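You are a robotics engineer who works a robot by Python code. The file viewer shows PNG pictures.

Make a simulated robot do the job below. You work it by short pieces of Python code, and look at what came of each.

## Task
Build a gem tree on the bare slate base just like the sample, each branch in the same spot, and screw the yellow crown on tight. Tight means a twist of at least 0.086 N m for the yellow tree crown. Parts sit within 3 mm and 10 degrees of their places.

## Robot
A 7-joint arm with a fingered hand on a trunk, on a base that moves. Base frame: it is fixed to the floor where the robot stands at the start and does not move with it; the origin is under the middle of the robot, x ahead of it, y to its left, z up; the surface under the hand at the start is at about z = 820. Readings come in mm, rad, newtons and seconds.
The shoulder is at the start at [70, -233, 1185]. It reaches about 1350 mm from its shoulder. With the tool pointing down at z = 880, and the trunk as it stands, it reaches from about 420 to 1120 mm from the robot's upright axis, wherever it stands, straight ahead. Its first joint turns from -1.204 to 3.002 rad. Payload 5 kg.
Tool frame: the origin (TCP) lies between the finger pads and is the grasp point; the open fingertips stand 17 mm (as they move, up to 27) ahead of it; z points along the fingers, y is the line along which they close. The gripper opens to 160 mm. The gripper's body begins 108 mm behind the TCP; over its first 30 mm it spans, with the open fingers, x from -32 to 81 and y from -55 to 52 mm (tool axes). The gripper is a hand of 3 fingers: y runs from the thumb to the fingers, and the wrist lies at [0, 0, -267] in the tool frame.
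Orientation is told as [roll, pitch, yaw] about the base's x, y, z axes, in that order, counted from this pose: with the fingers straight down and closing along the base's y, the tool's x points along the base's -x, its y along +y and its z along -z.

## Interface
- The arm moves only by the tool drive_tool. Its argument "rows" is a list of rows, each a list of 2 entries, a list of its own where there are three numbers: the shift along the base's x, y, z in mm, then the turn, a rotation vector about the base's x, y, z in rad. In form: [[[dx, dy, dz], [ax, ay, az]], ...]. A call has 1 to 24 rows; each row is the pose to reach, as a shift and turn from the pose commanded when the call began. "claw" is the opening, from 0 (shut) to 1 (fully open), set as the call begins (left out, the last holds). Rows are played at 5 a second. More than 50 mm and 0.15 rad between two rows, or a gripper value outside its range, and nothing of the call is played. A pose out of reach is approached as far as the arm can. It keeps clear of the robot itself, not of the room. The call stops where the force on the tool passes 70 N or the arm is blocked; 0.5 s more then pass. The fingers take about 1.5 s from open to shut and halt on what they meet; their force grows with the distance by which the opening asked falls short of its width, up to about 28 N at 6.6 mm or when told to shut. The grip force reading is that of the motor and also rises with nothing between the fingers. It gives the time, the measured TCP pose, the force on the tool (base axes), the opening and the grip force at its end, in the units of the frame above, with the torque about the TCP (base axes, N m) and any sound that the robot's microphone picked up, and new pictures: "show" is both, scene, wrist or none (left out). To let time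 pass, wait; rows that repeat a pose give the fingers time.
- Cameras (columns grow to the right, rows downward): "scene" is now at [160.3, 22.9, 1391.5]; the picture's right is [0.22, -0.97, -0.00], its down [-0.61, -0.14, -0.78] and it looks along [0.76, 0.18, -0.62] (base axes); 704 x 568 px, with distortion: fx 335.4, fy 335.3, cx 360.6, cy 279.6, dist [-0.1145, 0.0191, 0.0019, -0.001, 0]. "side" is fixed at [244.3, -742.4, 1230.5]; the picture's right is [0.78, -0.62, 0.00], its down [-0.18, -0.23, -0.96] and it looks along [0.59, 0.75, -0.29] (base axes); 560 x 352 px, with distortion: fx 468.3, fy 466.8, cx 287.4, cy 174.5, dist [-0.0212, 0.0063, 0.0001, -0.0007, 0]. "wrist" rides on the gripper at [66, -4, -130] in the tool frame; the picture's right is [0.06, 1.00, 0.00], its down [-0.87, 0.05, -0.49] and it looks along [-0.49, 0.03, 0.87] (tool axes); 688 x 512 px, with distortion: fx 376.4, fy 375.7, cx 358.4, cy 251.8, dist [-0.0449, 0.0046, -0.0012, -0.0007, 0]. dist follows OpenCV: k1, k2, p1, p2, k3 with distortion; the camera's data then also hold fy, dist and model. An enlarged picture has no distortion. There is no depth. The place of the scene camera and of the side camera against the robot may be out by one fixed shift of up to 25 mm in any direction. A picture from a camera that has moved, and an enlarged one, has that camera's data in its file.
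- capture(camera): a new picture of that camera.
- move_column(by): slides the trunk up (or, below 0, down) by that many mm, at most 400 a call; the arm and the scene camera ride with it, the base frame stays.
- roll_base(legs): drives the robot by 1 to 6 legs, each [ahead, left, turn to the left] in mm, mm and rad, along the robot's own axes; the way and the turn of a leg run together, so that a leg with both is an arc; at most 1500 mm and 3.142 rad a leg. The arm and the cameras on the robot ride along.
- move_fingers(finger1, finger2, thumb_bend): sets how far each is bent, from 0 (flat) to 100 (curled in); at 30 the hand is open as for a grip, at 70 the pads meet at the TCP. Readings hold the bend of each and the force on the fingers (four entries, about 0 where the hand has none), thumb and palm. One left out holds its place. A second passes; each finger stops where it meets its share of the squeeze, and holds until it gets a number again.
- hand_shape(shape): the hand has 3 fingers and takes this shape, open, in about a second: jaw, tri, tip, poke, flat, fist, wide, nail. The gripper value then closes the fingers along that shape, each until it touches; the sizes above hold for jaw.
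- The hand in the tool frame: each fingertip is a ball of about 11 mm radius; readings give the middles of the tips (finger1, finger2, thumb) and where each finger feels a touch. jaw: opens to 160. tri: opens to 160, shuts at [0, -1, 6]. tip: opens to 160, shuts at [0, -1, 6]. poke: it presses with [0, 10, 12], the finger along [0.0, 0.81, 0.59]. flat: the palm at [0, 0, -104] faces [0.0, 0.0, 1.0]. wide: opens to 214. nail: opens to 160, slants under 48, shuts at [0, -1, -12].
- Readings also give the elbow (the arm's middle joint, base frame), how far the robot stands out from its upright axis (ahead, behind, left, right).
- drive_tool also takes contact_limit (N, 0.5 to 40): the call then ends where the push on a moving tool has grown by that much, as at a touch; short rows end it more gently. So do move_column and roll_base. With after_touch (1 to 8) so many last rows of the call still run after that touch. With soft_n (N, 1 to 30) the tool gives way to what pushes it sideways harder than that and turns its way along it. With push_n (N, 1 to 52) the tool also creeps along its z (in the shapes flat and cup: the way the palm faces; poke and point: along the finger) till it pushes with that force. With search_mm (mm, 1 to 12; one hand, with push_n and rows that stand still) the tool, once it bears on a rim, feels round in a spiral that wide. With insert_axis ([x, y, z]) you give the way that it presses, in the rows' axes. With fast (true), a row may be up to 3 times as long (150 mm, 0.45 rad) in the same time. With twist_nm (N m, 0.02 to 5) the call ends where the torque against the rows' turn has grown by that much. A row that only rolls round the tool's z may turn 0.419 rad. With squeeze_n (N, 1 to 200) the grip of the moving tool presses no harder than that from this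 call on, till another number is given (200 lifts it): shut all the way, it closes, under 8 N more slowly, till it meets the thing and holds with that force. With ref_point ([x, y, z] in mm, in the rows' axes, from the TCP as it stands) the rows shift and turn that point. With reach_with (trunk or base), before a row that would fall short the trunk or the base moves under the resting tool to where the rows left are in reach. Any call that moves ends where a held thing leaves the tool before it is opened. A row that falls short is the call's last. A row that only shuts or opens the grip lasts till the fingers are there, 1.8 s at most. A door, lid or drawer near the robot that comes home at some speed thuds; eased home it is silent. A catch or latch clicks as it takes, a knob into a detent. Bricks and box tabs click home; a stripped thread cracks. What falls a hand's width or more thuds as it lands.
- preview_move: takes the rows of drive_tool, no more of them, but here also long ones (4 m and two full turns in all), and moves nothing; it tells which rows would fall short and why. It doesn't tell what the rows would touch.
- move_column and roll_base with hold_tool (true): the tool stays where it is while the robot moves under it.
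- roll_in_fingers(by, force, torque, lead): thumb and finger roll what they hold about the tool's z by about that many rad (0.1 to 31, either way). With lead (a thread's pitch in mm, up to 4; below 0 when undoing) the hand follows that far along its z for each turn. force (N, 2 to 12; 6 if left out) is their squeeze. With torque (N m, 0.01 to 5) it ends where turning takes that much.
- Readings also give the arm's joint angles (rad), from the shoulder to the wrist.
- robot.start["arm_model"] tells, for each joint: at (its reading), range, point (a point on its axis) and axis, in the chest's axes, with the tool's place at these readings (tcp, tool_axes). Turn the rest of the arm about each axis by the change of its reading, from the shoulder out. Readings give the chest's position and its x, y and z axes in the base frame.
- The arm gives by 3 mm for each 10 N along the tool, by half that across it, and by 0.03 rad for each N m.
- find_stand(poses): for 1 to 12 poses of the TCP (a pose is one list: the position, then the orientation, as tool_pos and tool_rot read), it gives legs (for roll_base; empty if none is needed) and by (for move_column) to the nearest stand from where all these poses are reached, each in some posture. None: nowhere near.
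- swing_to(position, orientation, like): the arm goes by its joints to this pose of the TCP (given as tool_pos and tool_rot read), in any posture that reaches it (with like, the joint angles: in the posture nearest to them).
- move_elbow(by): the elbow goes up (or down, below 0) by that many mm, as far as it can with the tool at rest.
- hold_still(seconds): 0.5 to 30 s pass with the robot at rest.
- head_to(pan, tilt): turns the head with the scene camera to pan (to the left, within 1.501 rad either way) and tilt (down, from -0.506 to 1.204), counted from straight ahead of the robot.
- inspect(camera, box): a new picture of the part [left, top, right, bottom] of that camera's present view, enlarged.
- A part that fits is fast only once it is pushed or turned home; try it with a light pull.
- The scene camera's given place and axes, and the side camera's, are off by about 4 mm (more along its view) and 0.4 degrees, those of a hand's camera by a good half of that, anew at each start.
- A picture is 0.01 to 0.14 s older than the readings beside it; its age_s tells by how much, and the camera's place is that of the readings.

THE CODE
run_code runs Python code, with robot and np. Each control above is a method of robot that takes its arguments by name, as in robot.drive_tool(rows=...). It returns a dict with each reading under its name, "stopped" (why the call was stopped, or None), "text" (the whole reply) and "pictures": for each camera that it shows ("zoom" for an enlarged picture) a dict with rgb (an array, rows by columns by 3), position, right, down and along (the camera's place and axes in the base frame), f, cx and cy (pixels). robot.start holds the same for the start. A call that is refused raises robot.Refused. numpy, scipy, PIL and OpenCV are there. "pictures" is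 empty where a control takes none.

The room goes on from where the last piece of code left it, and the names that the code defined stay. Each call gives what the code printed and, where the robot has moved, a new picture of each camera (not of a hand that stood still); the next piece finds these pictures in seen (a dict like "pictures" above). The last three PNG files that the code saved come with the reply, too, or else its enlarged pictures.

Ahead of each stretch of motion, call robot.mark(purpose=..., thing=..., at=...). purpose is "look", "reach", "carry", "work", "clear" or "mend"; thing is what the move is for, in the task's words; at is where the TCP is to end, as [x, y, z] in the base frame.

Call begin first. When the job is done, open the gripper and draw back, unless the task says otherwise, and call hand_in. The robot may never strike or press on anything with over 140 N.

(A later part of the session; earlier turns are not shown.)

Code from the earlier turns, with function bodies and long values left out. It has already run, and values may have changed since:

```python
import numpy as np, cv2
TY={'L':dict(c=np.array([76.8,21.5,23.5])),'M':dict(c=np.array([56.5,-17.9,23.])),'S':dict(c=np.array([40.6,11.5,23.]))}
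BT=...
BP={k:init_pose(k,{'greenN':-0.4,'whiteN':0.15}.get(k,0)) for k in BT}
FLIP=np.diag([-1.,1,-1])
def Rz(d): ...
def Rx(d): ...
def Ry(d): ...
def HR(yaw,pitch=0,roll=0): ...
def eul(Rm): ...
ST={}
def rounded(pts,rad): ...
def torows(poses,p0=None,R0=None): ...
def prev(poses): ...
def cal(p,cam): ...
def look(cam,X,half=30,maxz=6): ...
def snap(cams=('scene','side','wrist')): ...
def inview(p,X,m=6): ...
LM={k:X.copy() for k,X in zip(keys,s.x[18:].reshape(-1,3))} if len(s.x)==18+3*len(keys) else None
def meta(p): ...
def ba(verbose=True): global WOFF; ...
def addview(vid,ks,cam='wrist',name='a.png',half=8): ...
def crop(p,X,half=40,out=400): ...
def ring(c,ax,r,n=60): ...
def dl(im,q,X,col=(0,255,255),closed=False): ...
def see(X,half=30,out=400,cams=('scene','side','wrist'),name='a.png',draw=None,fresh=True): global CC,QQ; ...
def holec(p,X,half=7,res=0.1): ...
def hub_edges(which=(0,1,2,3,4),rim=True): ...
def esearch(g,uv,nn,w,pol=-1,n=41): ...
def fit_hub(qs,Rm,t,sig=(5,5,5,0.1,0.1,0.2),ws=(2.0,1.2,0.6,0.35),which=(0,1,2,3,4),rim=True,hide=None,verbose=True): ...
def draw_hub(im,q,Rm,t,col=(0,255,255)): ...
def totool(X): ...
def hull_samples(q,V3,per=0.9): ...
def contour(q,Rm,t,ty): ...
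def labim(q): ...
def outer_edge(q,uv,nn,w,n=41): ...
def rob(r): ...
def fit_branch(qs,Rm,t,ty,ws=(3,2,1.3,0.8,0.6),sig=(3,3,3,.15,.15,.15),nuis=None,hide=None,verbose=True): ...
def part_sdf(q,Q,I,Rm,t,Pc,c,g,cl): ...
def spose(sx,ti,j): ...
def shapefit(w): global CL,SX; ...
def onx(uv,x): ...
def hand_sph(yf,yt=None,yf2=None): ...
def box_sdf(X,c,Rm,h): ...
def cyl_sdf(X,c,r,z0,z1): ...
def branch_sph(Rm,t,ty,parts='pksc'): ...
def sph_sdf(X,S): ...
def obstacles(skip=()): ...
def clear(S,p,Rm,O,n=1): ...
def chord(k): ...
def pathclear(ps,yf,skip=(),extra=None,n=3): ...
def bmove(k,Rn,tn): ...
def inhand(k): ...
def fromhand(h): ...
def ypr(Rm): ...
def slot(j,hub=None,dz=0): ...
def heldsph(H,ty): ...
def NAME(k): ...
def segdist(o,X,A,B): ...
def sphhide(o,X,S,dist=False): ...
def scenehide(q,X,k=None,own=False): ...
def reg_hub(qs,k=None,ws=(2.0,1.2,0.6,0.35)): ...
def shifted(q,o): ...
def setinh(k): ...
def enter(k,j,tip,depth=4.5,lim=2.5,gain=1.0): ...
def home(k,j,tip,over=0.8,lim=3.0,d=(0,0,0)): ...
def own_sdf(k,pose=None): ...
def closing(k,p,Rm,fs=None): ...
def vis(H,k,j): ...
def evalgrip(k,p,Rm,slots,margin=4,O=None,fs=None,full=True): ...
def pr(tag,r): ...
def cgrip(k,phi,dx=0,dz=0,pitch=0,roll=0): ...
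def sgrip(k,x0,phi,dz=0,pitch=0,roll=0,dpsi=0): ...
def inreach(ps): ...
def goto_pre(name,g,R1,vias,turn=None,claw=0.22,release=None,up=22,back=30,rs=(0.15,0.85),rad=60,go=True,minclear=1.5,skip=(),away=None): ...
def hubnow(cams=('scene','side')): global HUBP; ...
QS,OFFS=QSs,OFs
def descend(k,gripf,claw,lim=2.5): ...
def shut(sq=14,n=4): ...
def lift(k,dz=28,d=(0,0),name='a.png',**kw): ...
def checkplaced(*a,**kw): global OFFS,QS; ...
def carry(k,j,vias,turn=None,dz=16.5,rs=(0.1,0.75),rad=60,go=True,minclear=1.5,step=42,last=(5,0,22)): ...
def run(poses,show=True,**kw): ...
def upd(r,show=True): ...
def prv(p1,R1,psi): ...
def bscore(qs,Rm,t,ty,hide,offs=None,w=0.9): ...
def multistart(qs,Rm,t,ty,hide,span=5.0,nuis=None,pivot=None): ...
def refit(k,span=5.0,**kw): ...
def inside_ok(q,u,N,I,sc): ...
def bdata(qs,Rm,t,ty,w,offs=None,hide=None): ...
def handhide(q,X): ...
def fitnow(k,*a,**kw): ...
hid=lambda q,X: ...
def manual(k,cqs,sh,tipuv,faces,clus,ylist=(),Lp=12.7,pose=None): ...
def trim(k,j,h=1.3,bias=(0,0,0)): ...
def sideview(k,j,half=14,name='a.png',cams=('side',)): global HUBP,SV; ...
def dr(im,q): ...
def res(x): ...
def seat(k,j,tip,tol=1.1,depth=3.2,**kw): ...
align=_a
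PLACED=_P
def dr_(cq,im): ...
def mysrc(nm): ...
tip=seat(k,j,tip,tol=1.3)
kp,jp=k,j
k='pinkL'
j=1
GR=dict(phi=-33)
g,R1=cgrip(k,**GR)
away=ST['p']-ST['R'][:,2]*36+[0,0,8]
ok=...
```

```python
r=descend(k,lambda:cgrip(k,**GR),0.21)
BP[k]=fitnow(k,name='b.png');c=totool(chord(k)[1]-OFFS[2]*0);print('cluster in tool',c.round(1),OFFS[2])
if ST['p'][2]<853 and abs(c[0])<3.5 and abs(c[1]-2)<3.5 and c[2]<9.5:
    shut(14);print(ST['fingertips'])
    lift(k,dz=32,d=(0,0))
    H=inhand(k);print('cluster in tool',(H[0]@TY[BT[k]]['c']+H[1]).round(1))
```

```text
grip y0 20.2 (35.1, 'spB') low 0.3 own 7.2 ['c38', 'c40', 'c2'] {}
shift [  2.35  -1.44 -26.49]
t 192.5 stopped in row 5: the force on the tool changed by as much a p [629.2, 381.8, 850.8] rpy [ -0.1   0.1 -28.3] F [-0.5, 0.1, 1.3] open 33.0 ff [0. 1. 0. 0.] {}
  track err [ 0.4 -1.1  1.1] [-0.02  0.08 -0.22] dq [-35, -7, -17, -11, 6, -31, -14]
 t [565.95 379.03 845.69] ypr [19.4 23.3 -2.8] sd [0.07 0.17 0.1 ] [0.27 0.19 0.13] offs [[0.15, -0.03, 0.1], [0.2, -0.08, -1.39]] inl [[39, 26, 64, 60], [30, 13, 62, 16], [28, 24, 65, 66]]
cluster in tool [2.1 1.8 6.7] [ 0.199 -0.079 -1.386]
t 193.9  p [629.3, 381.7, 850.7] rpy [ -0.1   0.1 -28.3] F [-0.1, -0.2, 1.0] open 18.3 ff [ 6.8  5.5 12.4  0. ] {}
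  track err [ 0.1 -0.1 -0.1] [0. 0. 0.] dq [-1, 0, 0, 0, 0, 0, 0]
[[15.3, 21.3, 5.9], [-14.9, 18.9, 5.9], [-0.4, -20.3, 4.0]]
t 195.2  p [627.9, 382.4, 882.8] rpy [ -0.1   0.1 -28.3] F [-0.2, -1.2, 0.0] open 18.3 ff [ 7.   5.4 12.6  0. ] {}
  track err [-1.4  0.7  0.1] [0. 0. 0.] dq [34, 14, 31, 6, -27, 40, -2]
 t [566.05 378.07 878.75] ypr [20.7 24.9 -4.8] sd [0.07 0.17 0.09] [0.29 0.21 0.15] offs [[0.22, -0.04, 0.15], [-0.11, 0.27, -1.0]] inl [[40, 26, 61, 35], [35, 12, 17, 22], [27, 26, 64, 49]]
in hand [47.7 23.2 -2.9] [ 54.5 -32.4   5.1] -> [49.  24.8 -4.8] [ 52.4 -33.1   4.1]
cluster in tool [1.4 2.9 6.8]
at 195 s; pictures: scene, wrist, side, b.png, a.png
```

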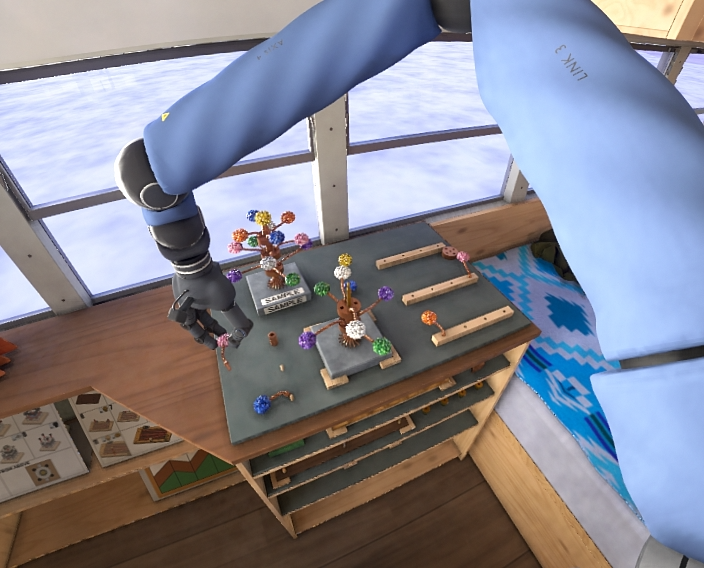

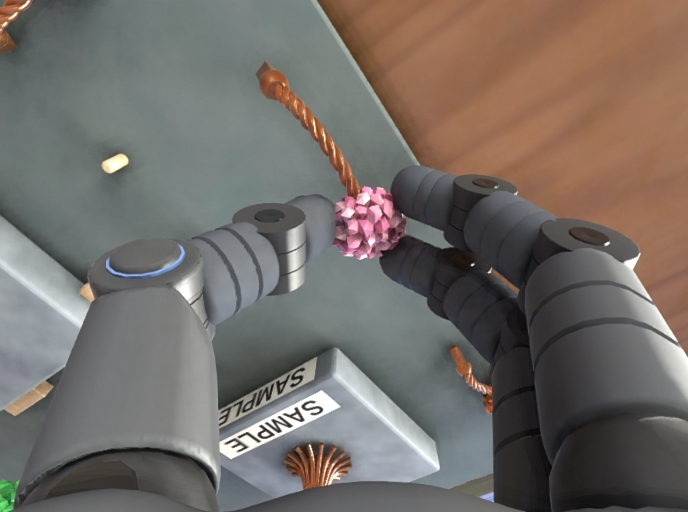

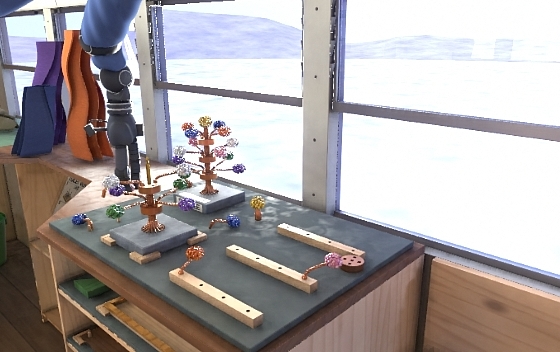

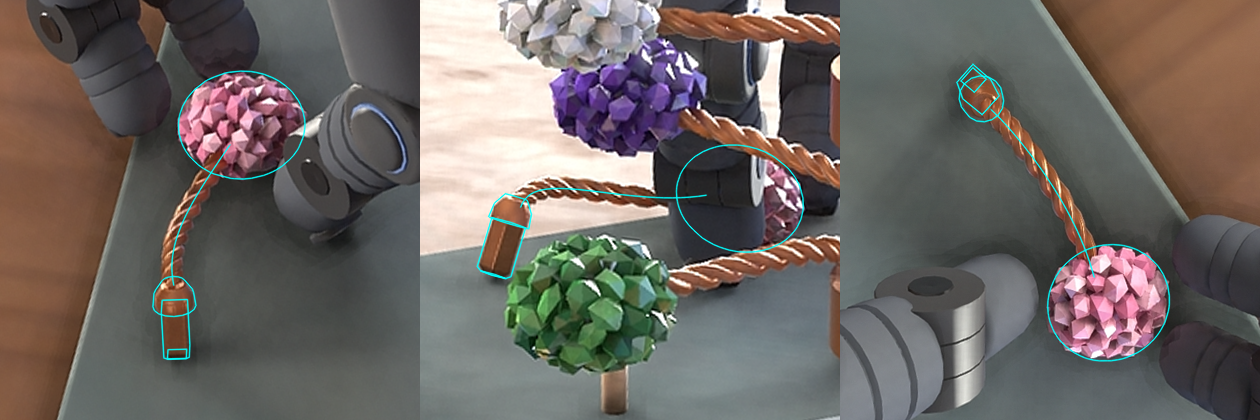

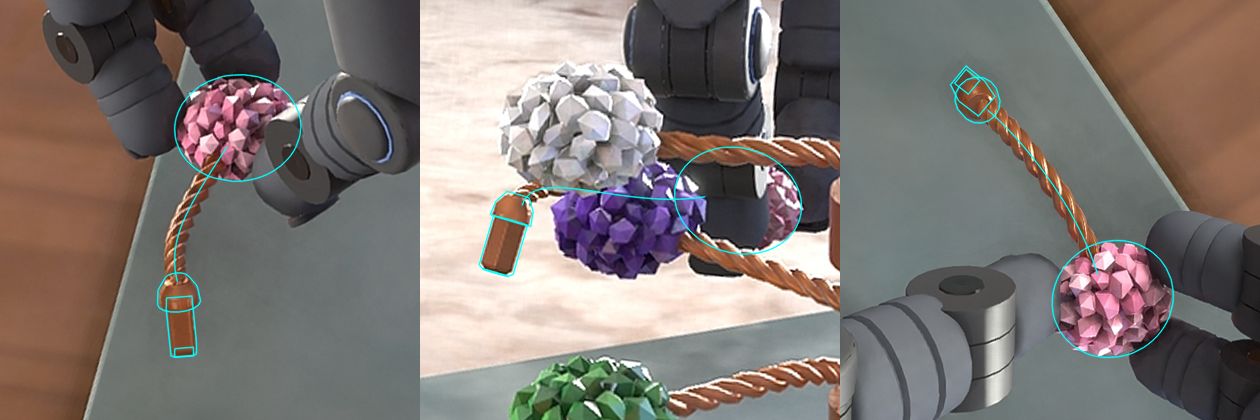

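```python
ok=carry(k,j,[[620,372,960],[598,280,1030]],dz=20.5,rs=(0.05,0.8),last=(8,0,22),minclear=3.5,rad=50)
if ok: tip=align(k,j,wide=True,ws=(3.5,2.5,1.5,0.9,0.6))
```

```text
15 [ 22.6 -12.1  48.8] [ 595.2  206.6 1003.2]
clear [((4.3, 14), 'rod'), ((6.9, 14), 'stack'), ((13.1, 14), 'whiteN'), ((13.2, 14), 'whiteF'), ((45.8, 9), 'purpleR')]
t 198.5  p [595.2, 206.5, 1002.9] rpy [ 22.7 -12.1  48.8] F [0.5, -0.4, 0.1] open 18.3 ff [ 7.1  5.7 12.3  0. ] {}
  track err [-0.  -0.1 -0.3] [0.12 0.09 0.01] dq [175, 578, -101, 234, 281, 230, -1579]
hub ypr [11.4  0.1  0.2] offs [[-0.34, 0.24, -0.36], [-0.31, 0.02, -0.3], [-0.83, -0.86, -0.78]] inl [(103, 109), (74, 80), (37, 44)]
 t [586.93 152.7  975.91] ypr [101.3  -0.6  -0.6] sd [0.05 0.05 0.07] [0.22 0.29 0.27] offs [] inl [[30, 12, 0, 0], [26, 8, 0, 0], [5, 10, 0, 0], [0, 0, 49, 6], [0, 0, 50, 30], [0, 0, 63, 41]]
 slip in hand: peg [-0.56 -0.21  0.2 ] turn [-0.9 -0.3 -0.1]
 TIP (out,left,up) [ 0.95 -1.69  7.17] shoulder [ 0.84 -1.54 20.37] ypr [-0.1 -0.5 -0.7]
at 199 s; pictures: scene, wrist, side, a.png
```

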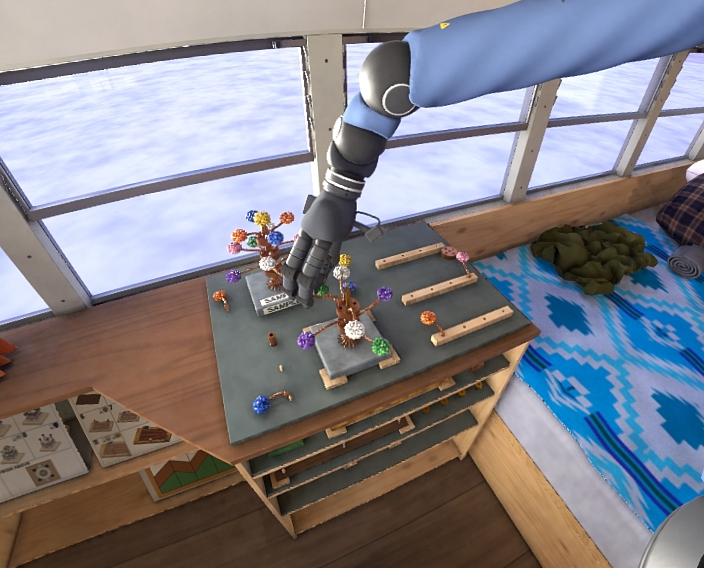

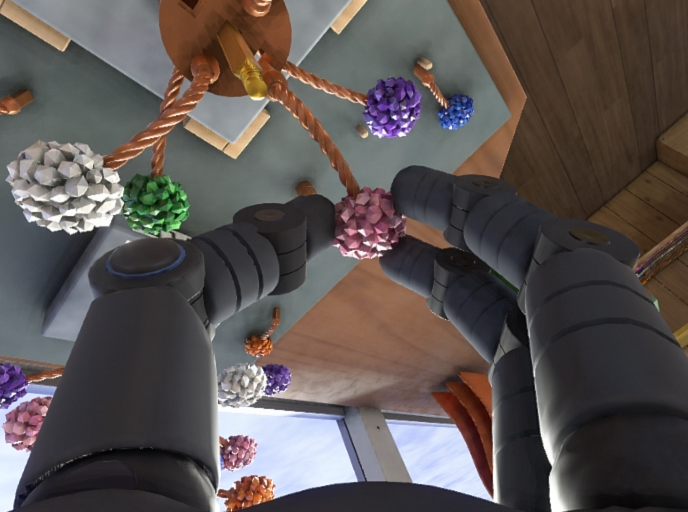

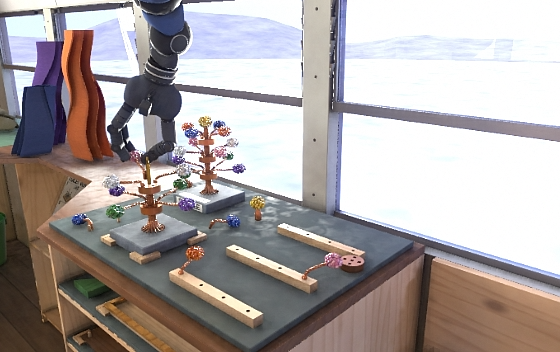

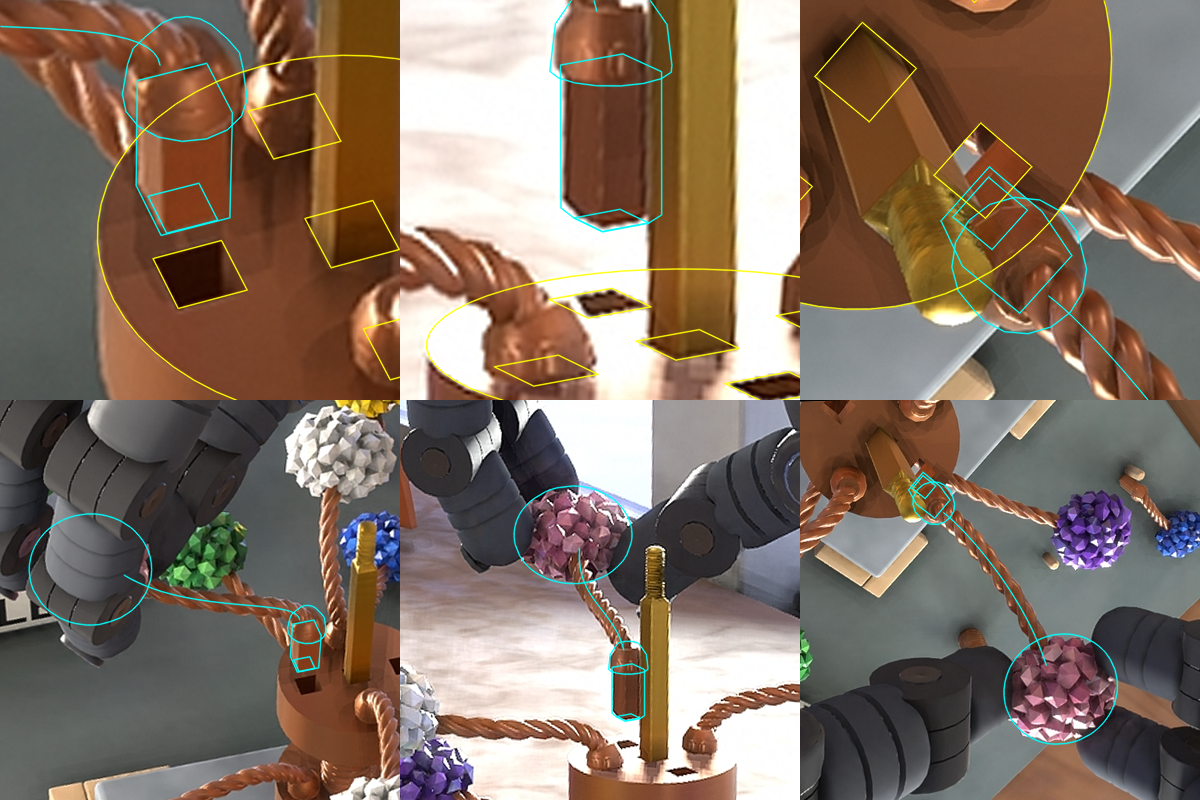

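```python
trim(k,j,h=1.8);tip=align(k,j)
print(clear(hand_sph(21)[0],ST['p']-[0,0,tip[2]+14],ST['R'],obstacles((k,)),3))
```

```text
move [-1.23 -0.83 -5.99] [-0.6  0.6  0.1]
t 199.8  p [594.5, 205.7, 996.6] rpy [ 22.6 -11.5  49. ] F [-0.2, 0.2, 0.3] open 18.3 ff [ 7.1  5.8 12.5  0. ] {}
  track err [ 0.5  0.  -0.3] [ 0.03 -0.22  0.07] dq [3, -12, -12, 1, 6, -1, 5]
hub ypr [11.3  0.1  0.1] offs [[-0.3, 0.23, -0.32], [-0.26, -0.0, -0.31], [0.59, 0.72, -1.12]] inl [(94, 98), (68, 71), (49, 58)]
 t [584.77 151.75 970.4 ] ypr [101.4  -0.2  -0. ] sd [0.05 0.05 0.1 ] [0.23 0.33 0.28] offs [] inl [[31, 13, 0, 0], [18, 9, 0, 0], [7, 7, 0, 0], [0, 0, 52, 7], [0, 0, 45, 33], [0, 0, 61, 40]]
 slip in hand: peg [ 0.02  0.05 -0.07] turn [ 0.1 -0.1  0.2]
 TIP (out,left,up) [0.31 0.74 1.67] shoulder [ 0.3   0.77 14.87] ypr [ 0.1 -0.  -0.1]
[(8.4, 'whiteN'), (27.7, 'stack'), (30.8, 'purpleR')]
at 200 s; pictures: scene, wrist, side, a.png
```

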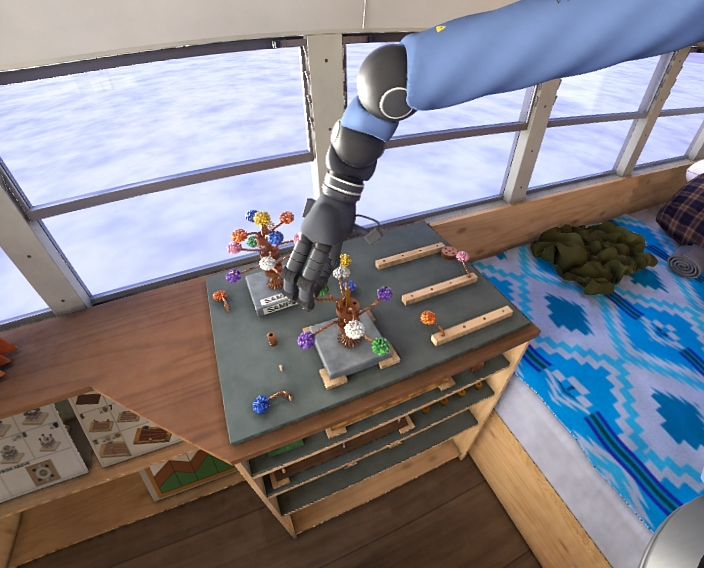

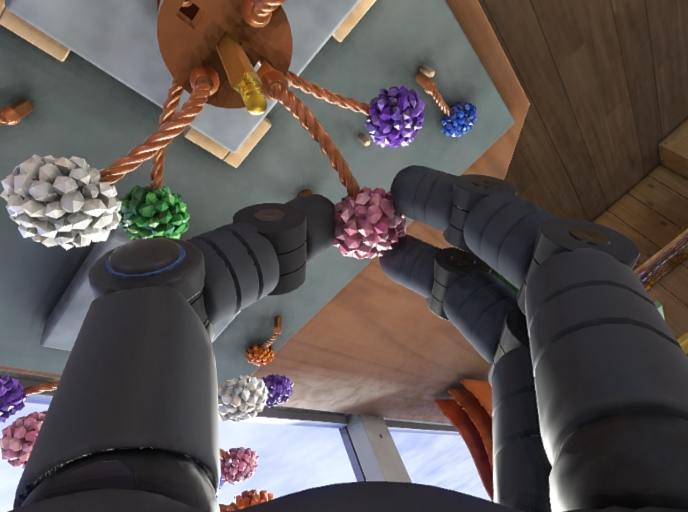

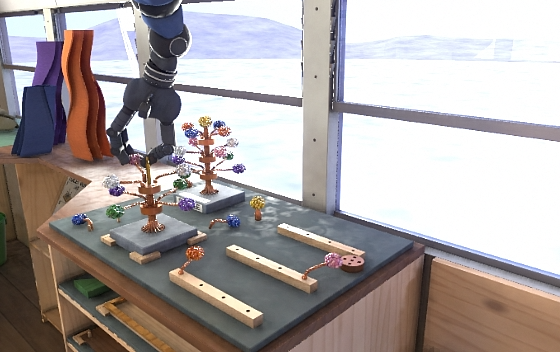

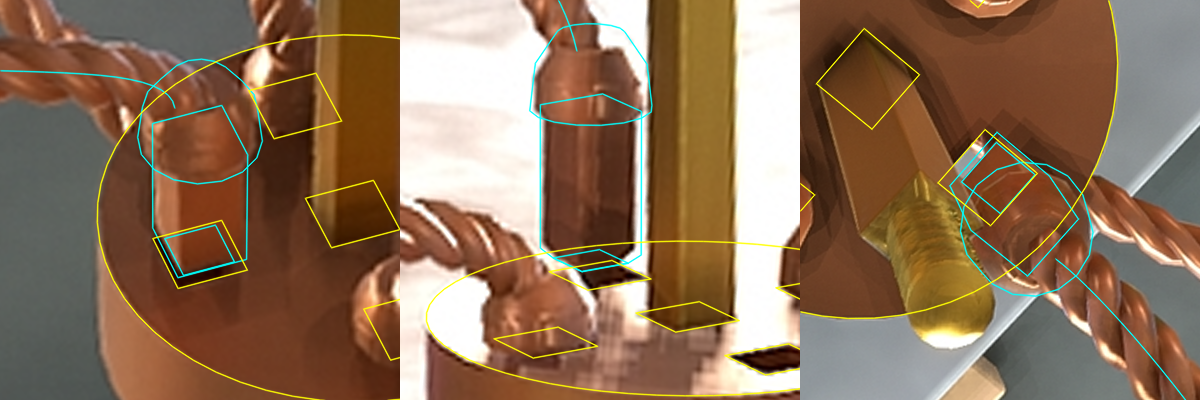

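```python
tip=seat(k,j,tip,tol=1.3)
```

```text
t 201.0  p [596.8, 205.8, 993.7] rpy [ 22.6 -11.5  49. ] F [0.0, 0.2, 0.0] open 18.3 ff [ 7.1  5.7 12.3  0. ] {}
  track err [1.5 0.3 2. ] [0. 0. 0.] dq [-7, 0, -2, -1, -2, -5, -5]
hub ypr [11.4  0.2  0.1] offs [[-0.31, 0.15, -0.33], [-0.29, 0.01, -0.31], [-0.2, 0.52, -0.89]] inl [(89, 92), (64, 68), (49, 62)]
 t [586.13 151.55 966.87] ypr [101.4   0.3  -0. ] sd [0.06 0.05 0.17] [0.31 0.52 0.33] offs [] inl [[21, 16, 0, 0], [11, 8, 0, 0], [0, 10, 0, 0], [0, 0, 58, 6], [0, 0, 44, 34], [0, 0, 58, 43]]
 slip in hand: peg [ 0.15 -0.07  0.3 ] turn [-0.1  0.5 -0.1]
 TIP (out,left,up) [-0.26 -0.58 -1.86] shoulder [-0.16 -0.52 11.34] ypr [-0.   0.5 -0.3]
t 202.7  p [596.7, 207.2, 980.0] rpy [ 22.6 -11.5  49. ] F [0.0, 1.0, 0.5] open 18.3 ff [ 7.8  5.9 12.5  0. ] {}
  track err [-0.1  1.4 -1.5] [0. 0. 0.] dq [-17, -2, -3, 1, 3, -21, -7]
hub ypr [11.2  0.1 -0.1] offs [[-0.25, 0.12, -0.26], [-0.04, -0.11, -0.37], [-0.09, -0.06, -1.32]] inl [(82, 83), (57, 68), (44, 54)]
 t [585.94 151.79 955.62] ypr [101.6   1.2   0.5] sd [0.15 0.11 0.2 ] [0.38 1.27 0.47] offs [] inl [[0, 15, 0, 0], [0, 4, 0, 0], [0, 7, 0, 0], [0, 0, 61, 6], [0, 0, 47, 34], [0, 0, 52, 42]]
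 slip in hand: peg [-0.39  0.11  1.28] turn [0.7 0.9 0.3]
 TIP (out,left,up) [ -0.18  -0.3  -13.06] shoulder [ 0.08 -0.38  0.14] ypr [0.4 1.1 0.4]
at 203 s; pictures: scene, wrist, side, b.png
```

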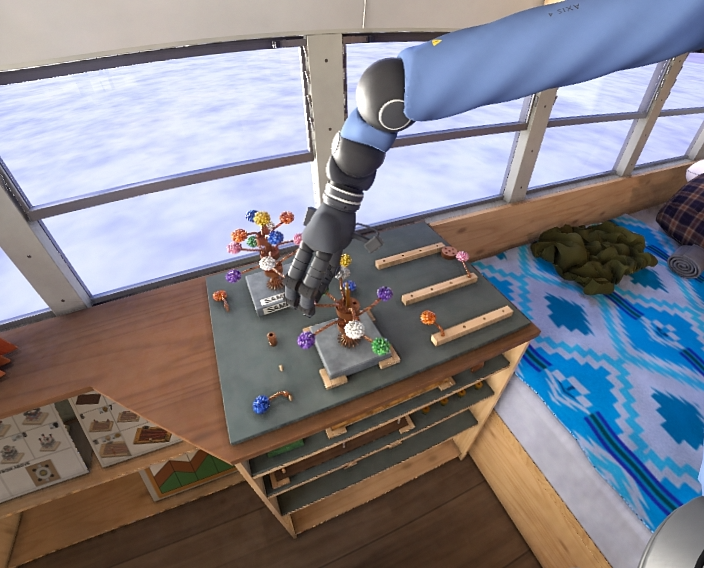

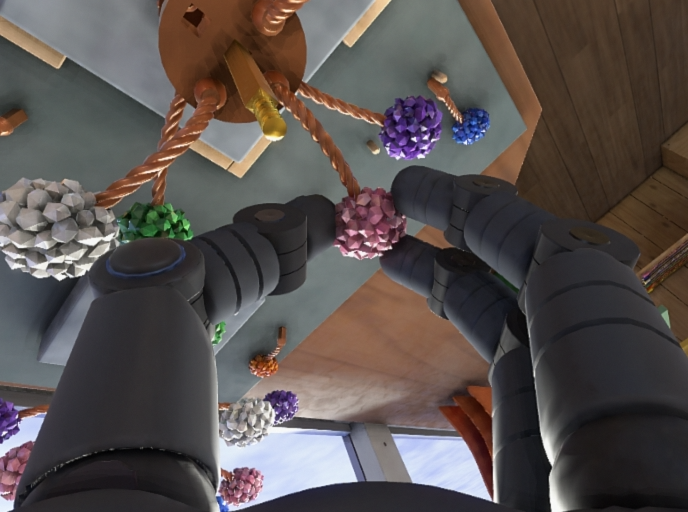

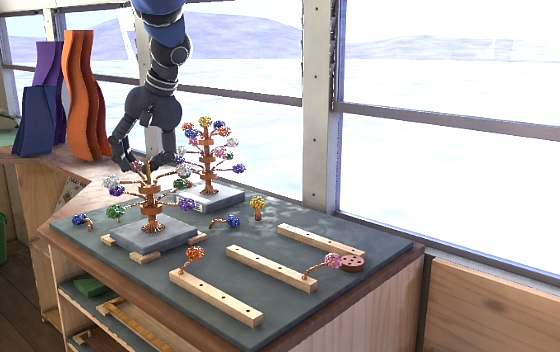

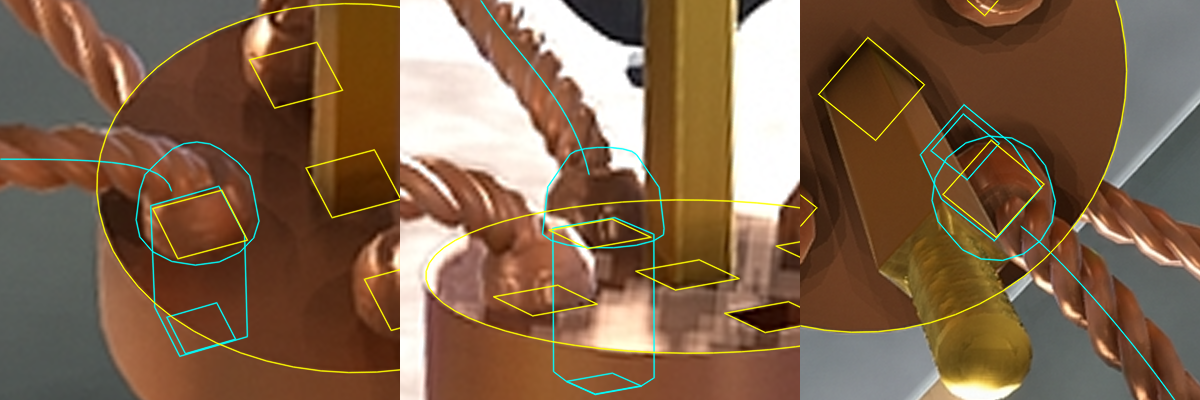

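```python
kp,jp=k,j
BP[kp]=(slot(jp)[0]@Ry(3),slot(jp)[1]);PLACED.append(kp)
k='pinkR';j=3
print(ST["joints allow a turn about the tool's z of"],ST['joint angles'])
for ph in (170,180,190,200,210,220,-10,0,10): pr(str(ph),evalgrip(k,*cgrip(k,ph),(j,)))
O=obstacles((kp,))
for y in (21,26,28,30): print(y,clear(hand_sph(y)[0],ST['p'],ST['R'],O,3))
away=ST['p']-ST['R'][:,2]*34+[0,4,12]
for ph in (195,205):
    g,R1=cgrip(k,ph);tn_=chord(k)[0]+ph-49
    goto_pre(NAME(k),g,R1,[[640,150,1070],[750,-150,1000]],turn=tn_,claw=0.21,away=away,up=26,skip=(k,),rs=(0.15,0.85),rad=35,go=False)
```

```text
[2.269, -3.665] [2.227, 0.646, -2.155, 2.15, -0.73, 0.538, 0.714]
170 y0 20.5 (21.5, 'rack2') low 21.9 own 5.7 ['c39', 'c39', 'c2'] {3: ([-1.0, 3.0, 75.0], (24.2, 'purpleM'), [np.float64(1.0), np.float64(0.2), np.float64(1.0)])}
180 y0 20.5 (26.2, 'rack2') low 21.9 own 7.6 ['c39', 'c39', 'c2'] {3: ([-1.0, 3.0, 85.0], (24.1, 'purpleM'), [np.float64(1.0), np.float64(0.2), np.float64(1.0)])}
190 y0 20.5 (24.7, 'hubC') low 21.9 own 9.1 ['c39', 'c39', 'c2'] {3: ([0.0, 4.0, 95.0], (24.4, 'purpleM'), [np.float64(1.0), np.float64(0.1), np.float64(1.0)])}
200 y0 20.5 (20.5, 'hubC') low 21.9 own 8.2 ['c39', 'c39', 'c2'] {3: ([1.0, 3.0, 105.0], (25.6, 'purpleM'), [np.float64(1.0), np.float64(0.3), np.float64(1.0)])}
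210 y0 20.5 (15.8, 'hubC') low 21.9 own 5.8 ['c39', 'c39', 'c1'] {3: ([1.0, 3.0, 115.0], (27.8, 'purpleM'), [np.float64(1.0), np.float64(0.4), np.float64(1.0)])}
220 y0 20.5 (12.0, 'hubC') low 21.9 own 3.1 ['c39', 'c39', 'c1'] {3: ([2.0, 3.0, 125.0], (30.8, 'purpleM'), [np.float64(1.0), np.float64(0.4), np.float64(0.8)])}
-10 y0 20.5 (12.2, 'hubC') low 21.9 own 7.1 ['c39', 'c39', 'c1'] {3: ([1.0, -3.0, -105.0], (26.2, 'purpleM'), [np.float64(1.0), np.float64(0.7), np.float64(1.0)])}
0 y0 20.5 (16.1, 'hubC') low 21.9 own 4.3 ['c39', 'c39', 'c1'] {3: ([1.0, -3.0, -95.0], (25.4, 'purpleM'), [np.float64(1.0), np.float64(0.6), np.float64(1.0)])}
10 y0 20.5 (20.9, 'hubC') low 21.9 own 1.2 ['c39', 'c39', 'c2'] {3: ([-0.0, -4.0, -85.0], (24.8, 'purpleM'), [np.float64(1.0), np.float64(0.6), np.float64(1.0)])}
21 [(7.8, 'whiteN'), (29.3, 'stack'), (30.0, 'purpleR')]
26 [(5.1, 'whiteN'), (28.4, 'stack'), (30.8, 'purpleR')]
28 [(4.1, 'whiteN'), (28.1, 'stack'), (31.2, 'purpleR')]
30 [(3.1, 'whiteN'), (27.9, 'stack'), (31.7, 'purpleR')]
24 [   0.     0.  -172.2] [ 771.3 -206.8  871.8]
clear [((3.2, 0), 'pinkL'), ((9.4, 0), 'whiteN'), ((30.8, 0), 'stack'), ((38.1, 0), 'purpleR'), ((38.9, 0), 'rod')]
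NOT MOVED
25 [   0.     0.  -162.2] [ 771.  -206.9  871.8]
clear [((3.2, 0), 'pinkL'), ((9.4, 0), 'whiteN'), ((30.8, 0), 'stack'), ((38.1, 0), 'purpleR'), ((38.8, 24), 'hubC')]
NOT MOVED
at 203 s; pictures: scene, wrist, side
```

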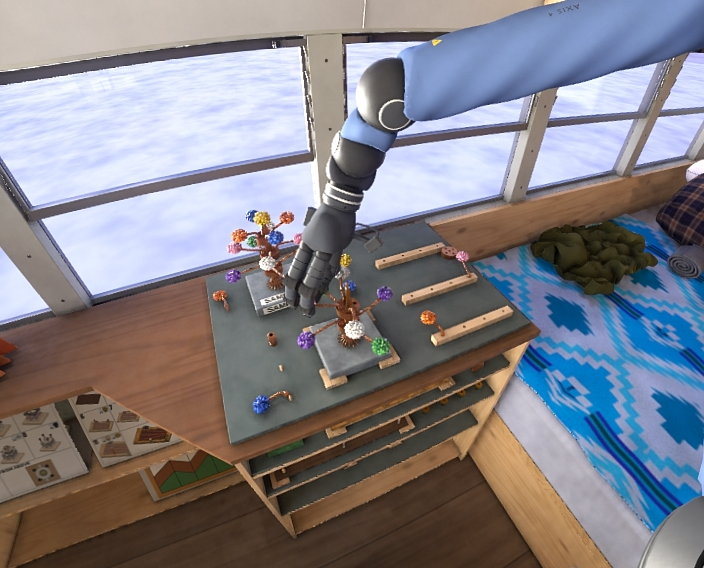

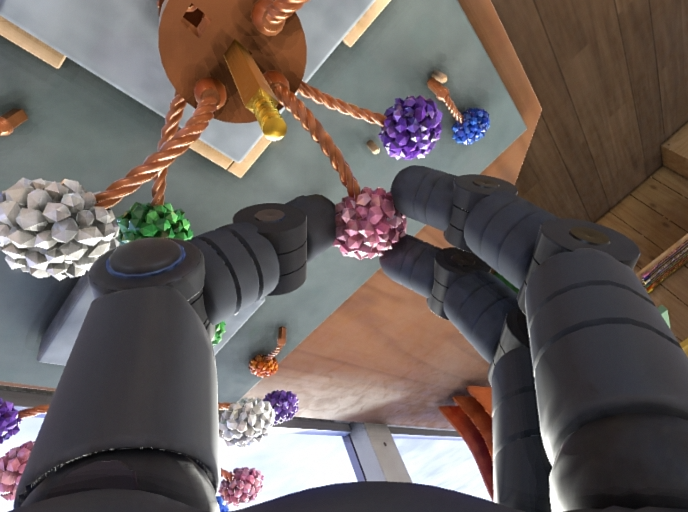

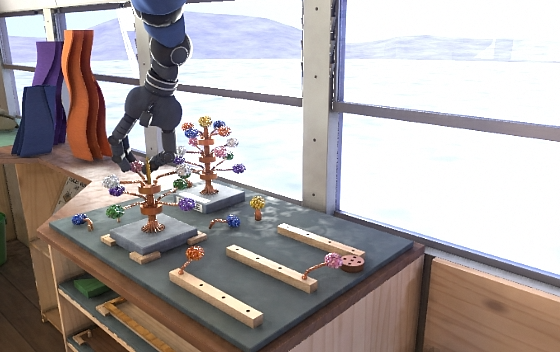

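```python
GR=dict(phi=196);g,R1=cgrip(k,**GR);tn_=chord(k)[0]+196-49
ok=goto_pre(NAME(k),g,R1,[[640,150,1070],[750,-150,1000]],turn=tn_,claw=0.21,release=NAME(kp),away=away,up=26,skip=(k,),rs=(0.1,0.88),rad=35,minclear=3)
if ok:
    BP[k]=fitnow(k,skip={'all':[0]});checkplaced(kp,jp)
```

```text
23 [   0.     0.  -171.2] [ 771.3 -206.8  871.8]
clear [((3.2, 0), 'pinkL'), ((9.4, 0), 'whiteN'), ((30.8, 0), 'stack'), ((38.1, 0), 'purpleR'), ((38.9, 0), 'rod')]
t 209.1  p [770.4, -207.8, 896.8] rpy [   0.2    0.1 -171.3] F [-0.4, -0.6, 0.0] open 33.1 ff [0.1 0.  0.  0. ] {}
  track err [-0.9 -1.  -1. ] [-0.21 -0.15 -0.1 ] dq [-61, 232, -166, -424, -520, -227, -3250]
 t [ 712.9  -200.84  847.73] ypr [9.3 3.1 2.1] sd [0.14 0.14 0.15] [1.02 0.27 0.34] offs [[-0.1, -0.02, -0.09], [-0.09, 1.13, -0.13]] inl [[0, 13, 62, 54], [0, 16, 67, 38], [0, 27, 36, 54]]
hub ypr [11.4  0.2 -0.1] offs [[-0.18, 0.24, -0.21], [-0.1, -0.07, -0.32]] inl [(82, 83), (57, 68)]
hub ypr [11.4  0.3 -0.2] offs [[-0.19, 0.24, -0.22], [-0.12, -0.07, -0.35]] inl [(82, 83), (61, 68)]
 t [585.57 152.31 955.23] ypr [101.    2.9   1.1] sd [0.2  0.18 0.23] [0.33 1.27 0.45] offs [[0.13, 0.01, 0.12]] inl [[0, 18, 62, 44], [0, 5, 41, 55]]
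 seated pinkL shoulder [ 0.67 -0.17 -0.23] ypr [-0.4  2.7  0.8] cluster off [ 1.5 -0.9 -3.1]
at 209 s; pictures: scene, wrist, side, a.png, b.png
```

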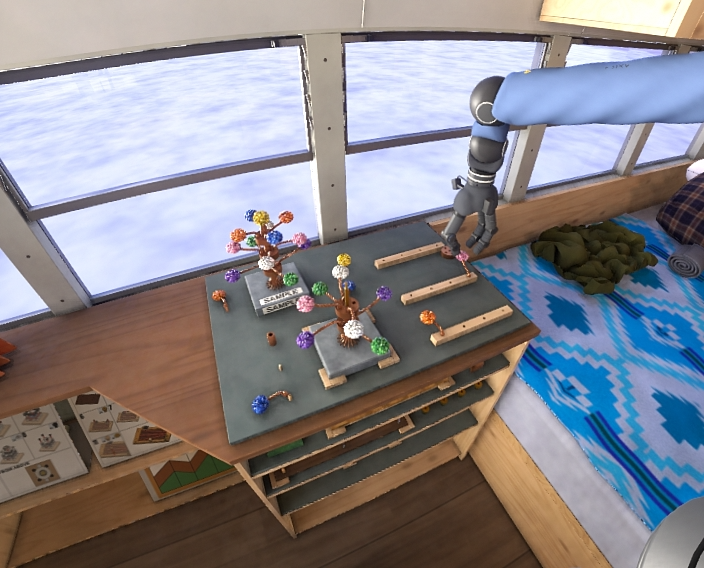

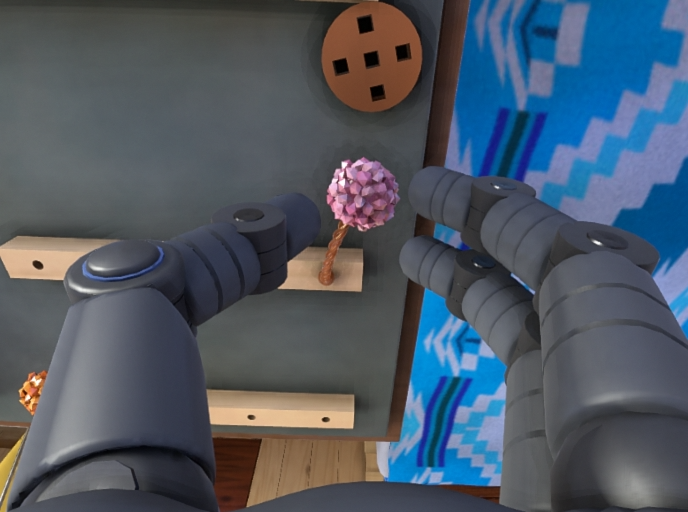

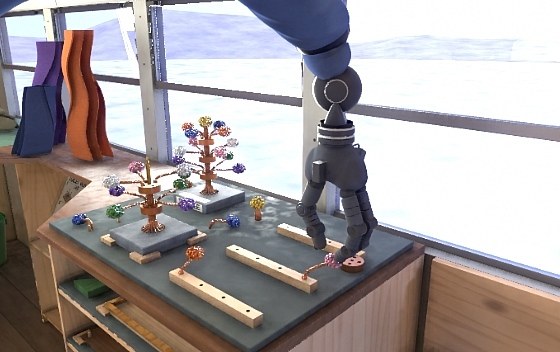

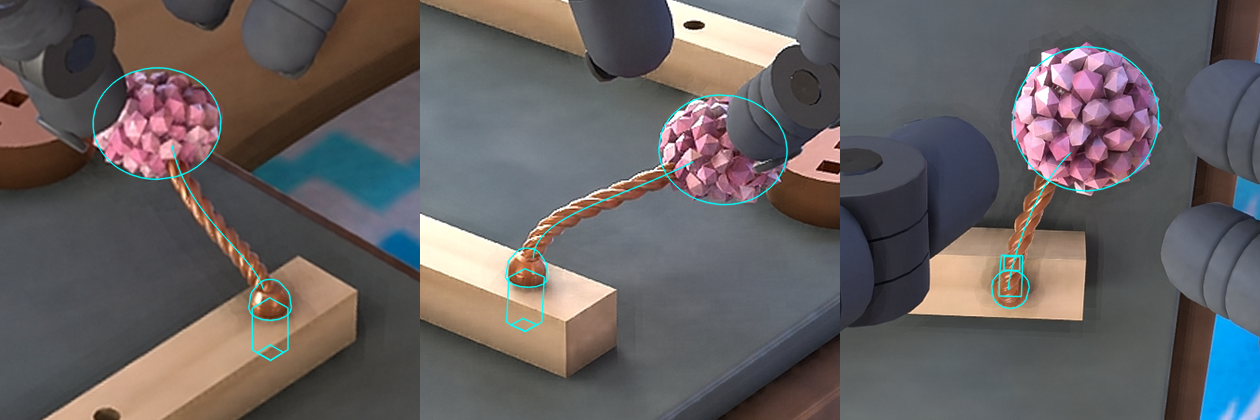

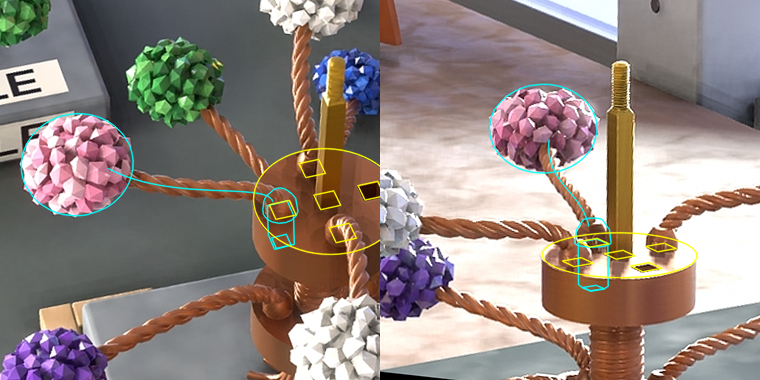

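```python
q=look('wrist',LM['hubC'],28);oC=fit_hub([q],Rz(24),np.array([826.5,-201.1,845.4]),sig=(5,5,0.5,0.01,0.01,0.2))
r=descend(k,lambda:cgrip(k,**GR),0.21)
BP[k]=fitnow(k,skip={'all':[0]},name='b.png');c=totool(chord(k)[1]);print('cluster in tool',c.round(1),OFFS[2])
if not r['stopped'] and abs(c[0])<3.5 and abs(c[1]-2)<3.5 and c[2]<9.5:
    shut(14);print(ST['fingertips'])
    BP[k]=fitnow(k,skip={'all':[0]});setinh(k)
    H=inhand(k);print('cluster in tool',(H[0]@TY[BT[k]]['c']+H[1]).round(1))
```

```text
hub [ 827.49 -199.89  846.23] rpy [-0.05  0.06 24.13] inl 208 / 208 med 0.27
grip y0 20.5 (22.6, 'hubC') low 21.4 own 9.0 ['c39', 'c39', 'c1'] {}
shift [  1.45   1.97 -25.69]
t 210.7  p [772.1, -204.8, 871.5] rpy [  -0.3    0.2 -171.7] F [-0.6, 0.9, 0.5] open 33.1 ff [0.1 0.1 0.  0.1] {}
  track err [0.2 1.  0.4] [ 0.31 -0.13  0.06] dq [-40, 3, 5, -2, 32, -21, 16]
 t [ 712.92 -200.83  847.86] ypr [9.1 3.2 1.6] sd [0.14 0.14 0.14] [1.02 0.25 0.33] offs [[-0.05, -0.03, -0.03], [0.26, 1.01, -0.12]] inl [[0, 14, 63, 56], [0, 18, 67, 35], [0, 30, 30, 57]]
cluster in tool [-0.5  4.2  5.7] [ 0.257  1.014 -0.116]
t 212.1  p [771.9, -204.8, 871.4] rpy [  -0.2    0.3 -171.8] F [-0.6, -0.2, -0.1] open 20.3 ff [5.  3.4 8.8 0.1] {}
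  track err [-0.2  0.  -0.1] [-0.04 -0.12 -0.06] dq [0, 2, 0, 2, 0, -2, 0]
[[15.0, 22.5, 6.7], [-14.7, 18.9, 6.4], [0.0, -21.6, 5.6]]
 t [ 712.85 -200.75  847.85] ypr [10.6  2.3  2.7] sd [0.14 0.14 0.15] [1.03 0.27 0.36] offs [[-0.1, -0.02, -0.08], [0.01, 0.97, -0.32]] inl [[0, 15, 61, 35], [0, 18, 62, 28], [0, 27, 29, 53]]
cluster in tool [-0.2  3.   4.9]
at 212 s; pictures: scene, wrist, side, b.png, a.png
```

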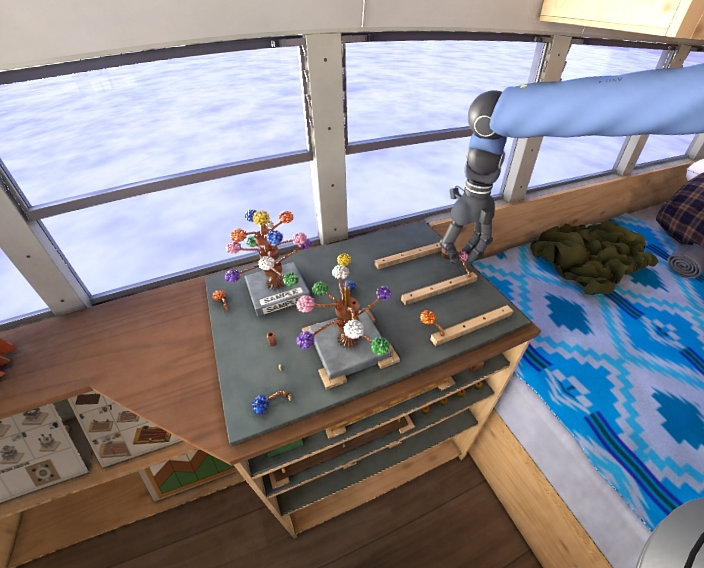

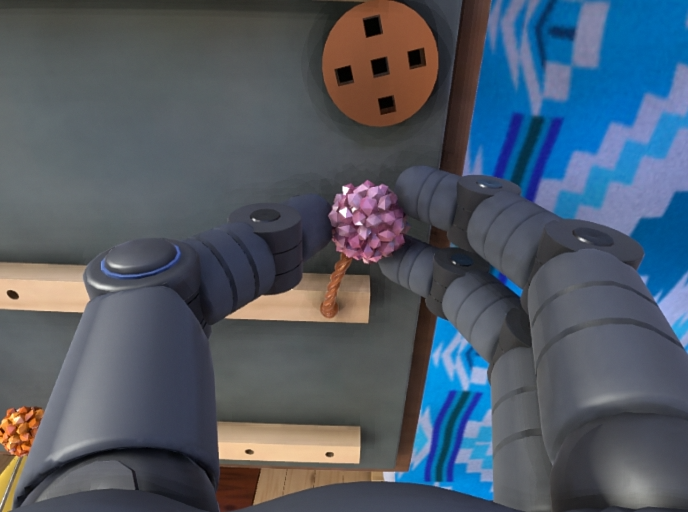

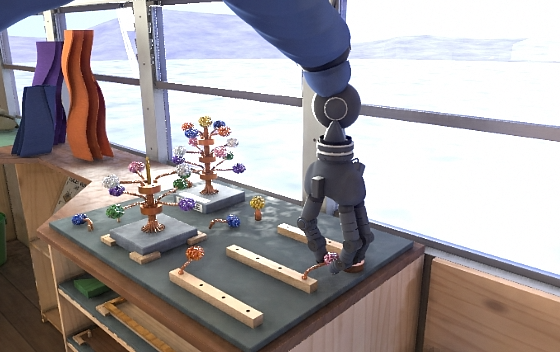

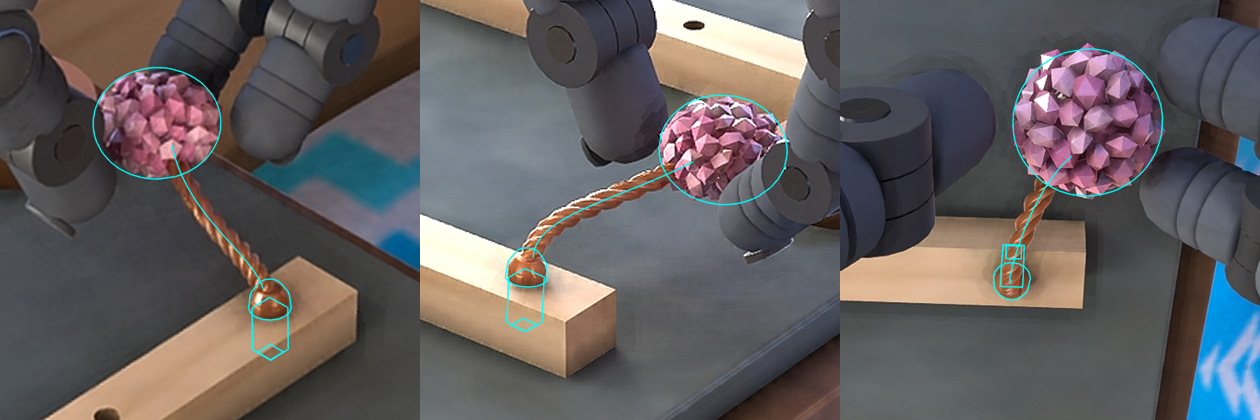

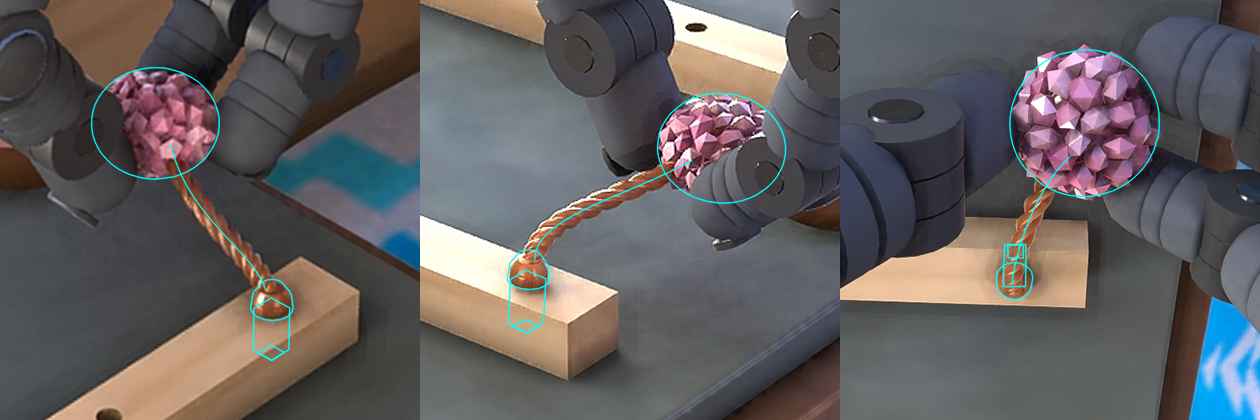

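```python
def extract(k,pitch=0.2,roll=0.8,up=30):
    Rm,t=BP[k];y=ypr(Rm)[0];Rn=Rz(y)@Ry(pitch)@Rx(roll);mid=t+Rm@[0,0,-6.5];tn=mid+Rn@[0,0,6.5]
    p1,R1=bmove(k,Rn,tn);H=inhand(k);print('move',(p1-ST['p']).round(2))
    robot.mark(purpose='carry',thing=NAME(k),at=(p1+[0,0,up]).round(1).tolist())
    r=run([(p1+[0,0,z],R1) for z in (0.5,2.5,6,10,15,22,up)],contact_limit=4)
    BP[k]=fitnow(k,pose=fromhand(H),ws=(4,2.8,1.8,1.2,0.8,0.6));setinh(k);H2=inhand(k);print('in hand',ypr(FLIP@H[0]).round(1),H[1].round(1),'->',ypr(FLIP@H2[0]).round(1),H2[1].round(1))
extract(k)
```

```text
move [-1.29  0.84  2.53]
t 214.2  p [770.4, -206.5, 903.6] rpy [   1.4    2.1 -171.7] F [-0.7, 0.0, -0.1] open 20.3 ff [5.6 3.4 8.6 0. ] {}
  track err [-0.2 -2.5 -0.3] [0.08 0.38 0.04] dq [47, 9, 14, 32, -35, -24, 15]
 t [ 712.59 -202.05  879.97] ypr [11.1  1.3  2.2] sd [0.1  0.11 0.1 ] [0.27 0.19 0.22] offs [[-0.1, -0.06, -0.06], [0.73, 1.75, -0.97]] inl [[38, 23, 62, 34], [41, 22, 66, 24], [15, 35, 27, 51]]
in hand [-177.6    2.6    2.5] [-58.  -12.4  23.3] -> [-177.2    3.3    3.7] [-57.4 -13.3  21.3]
at 214 s; pictures: scene, wrist, side, a.png
```

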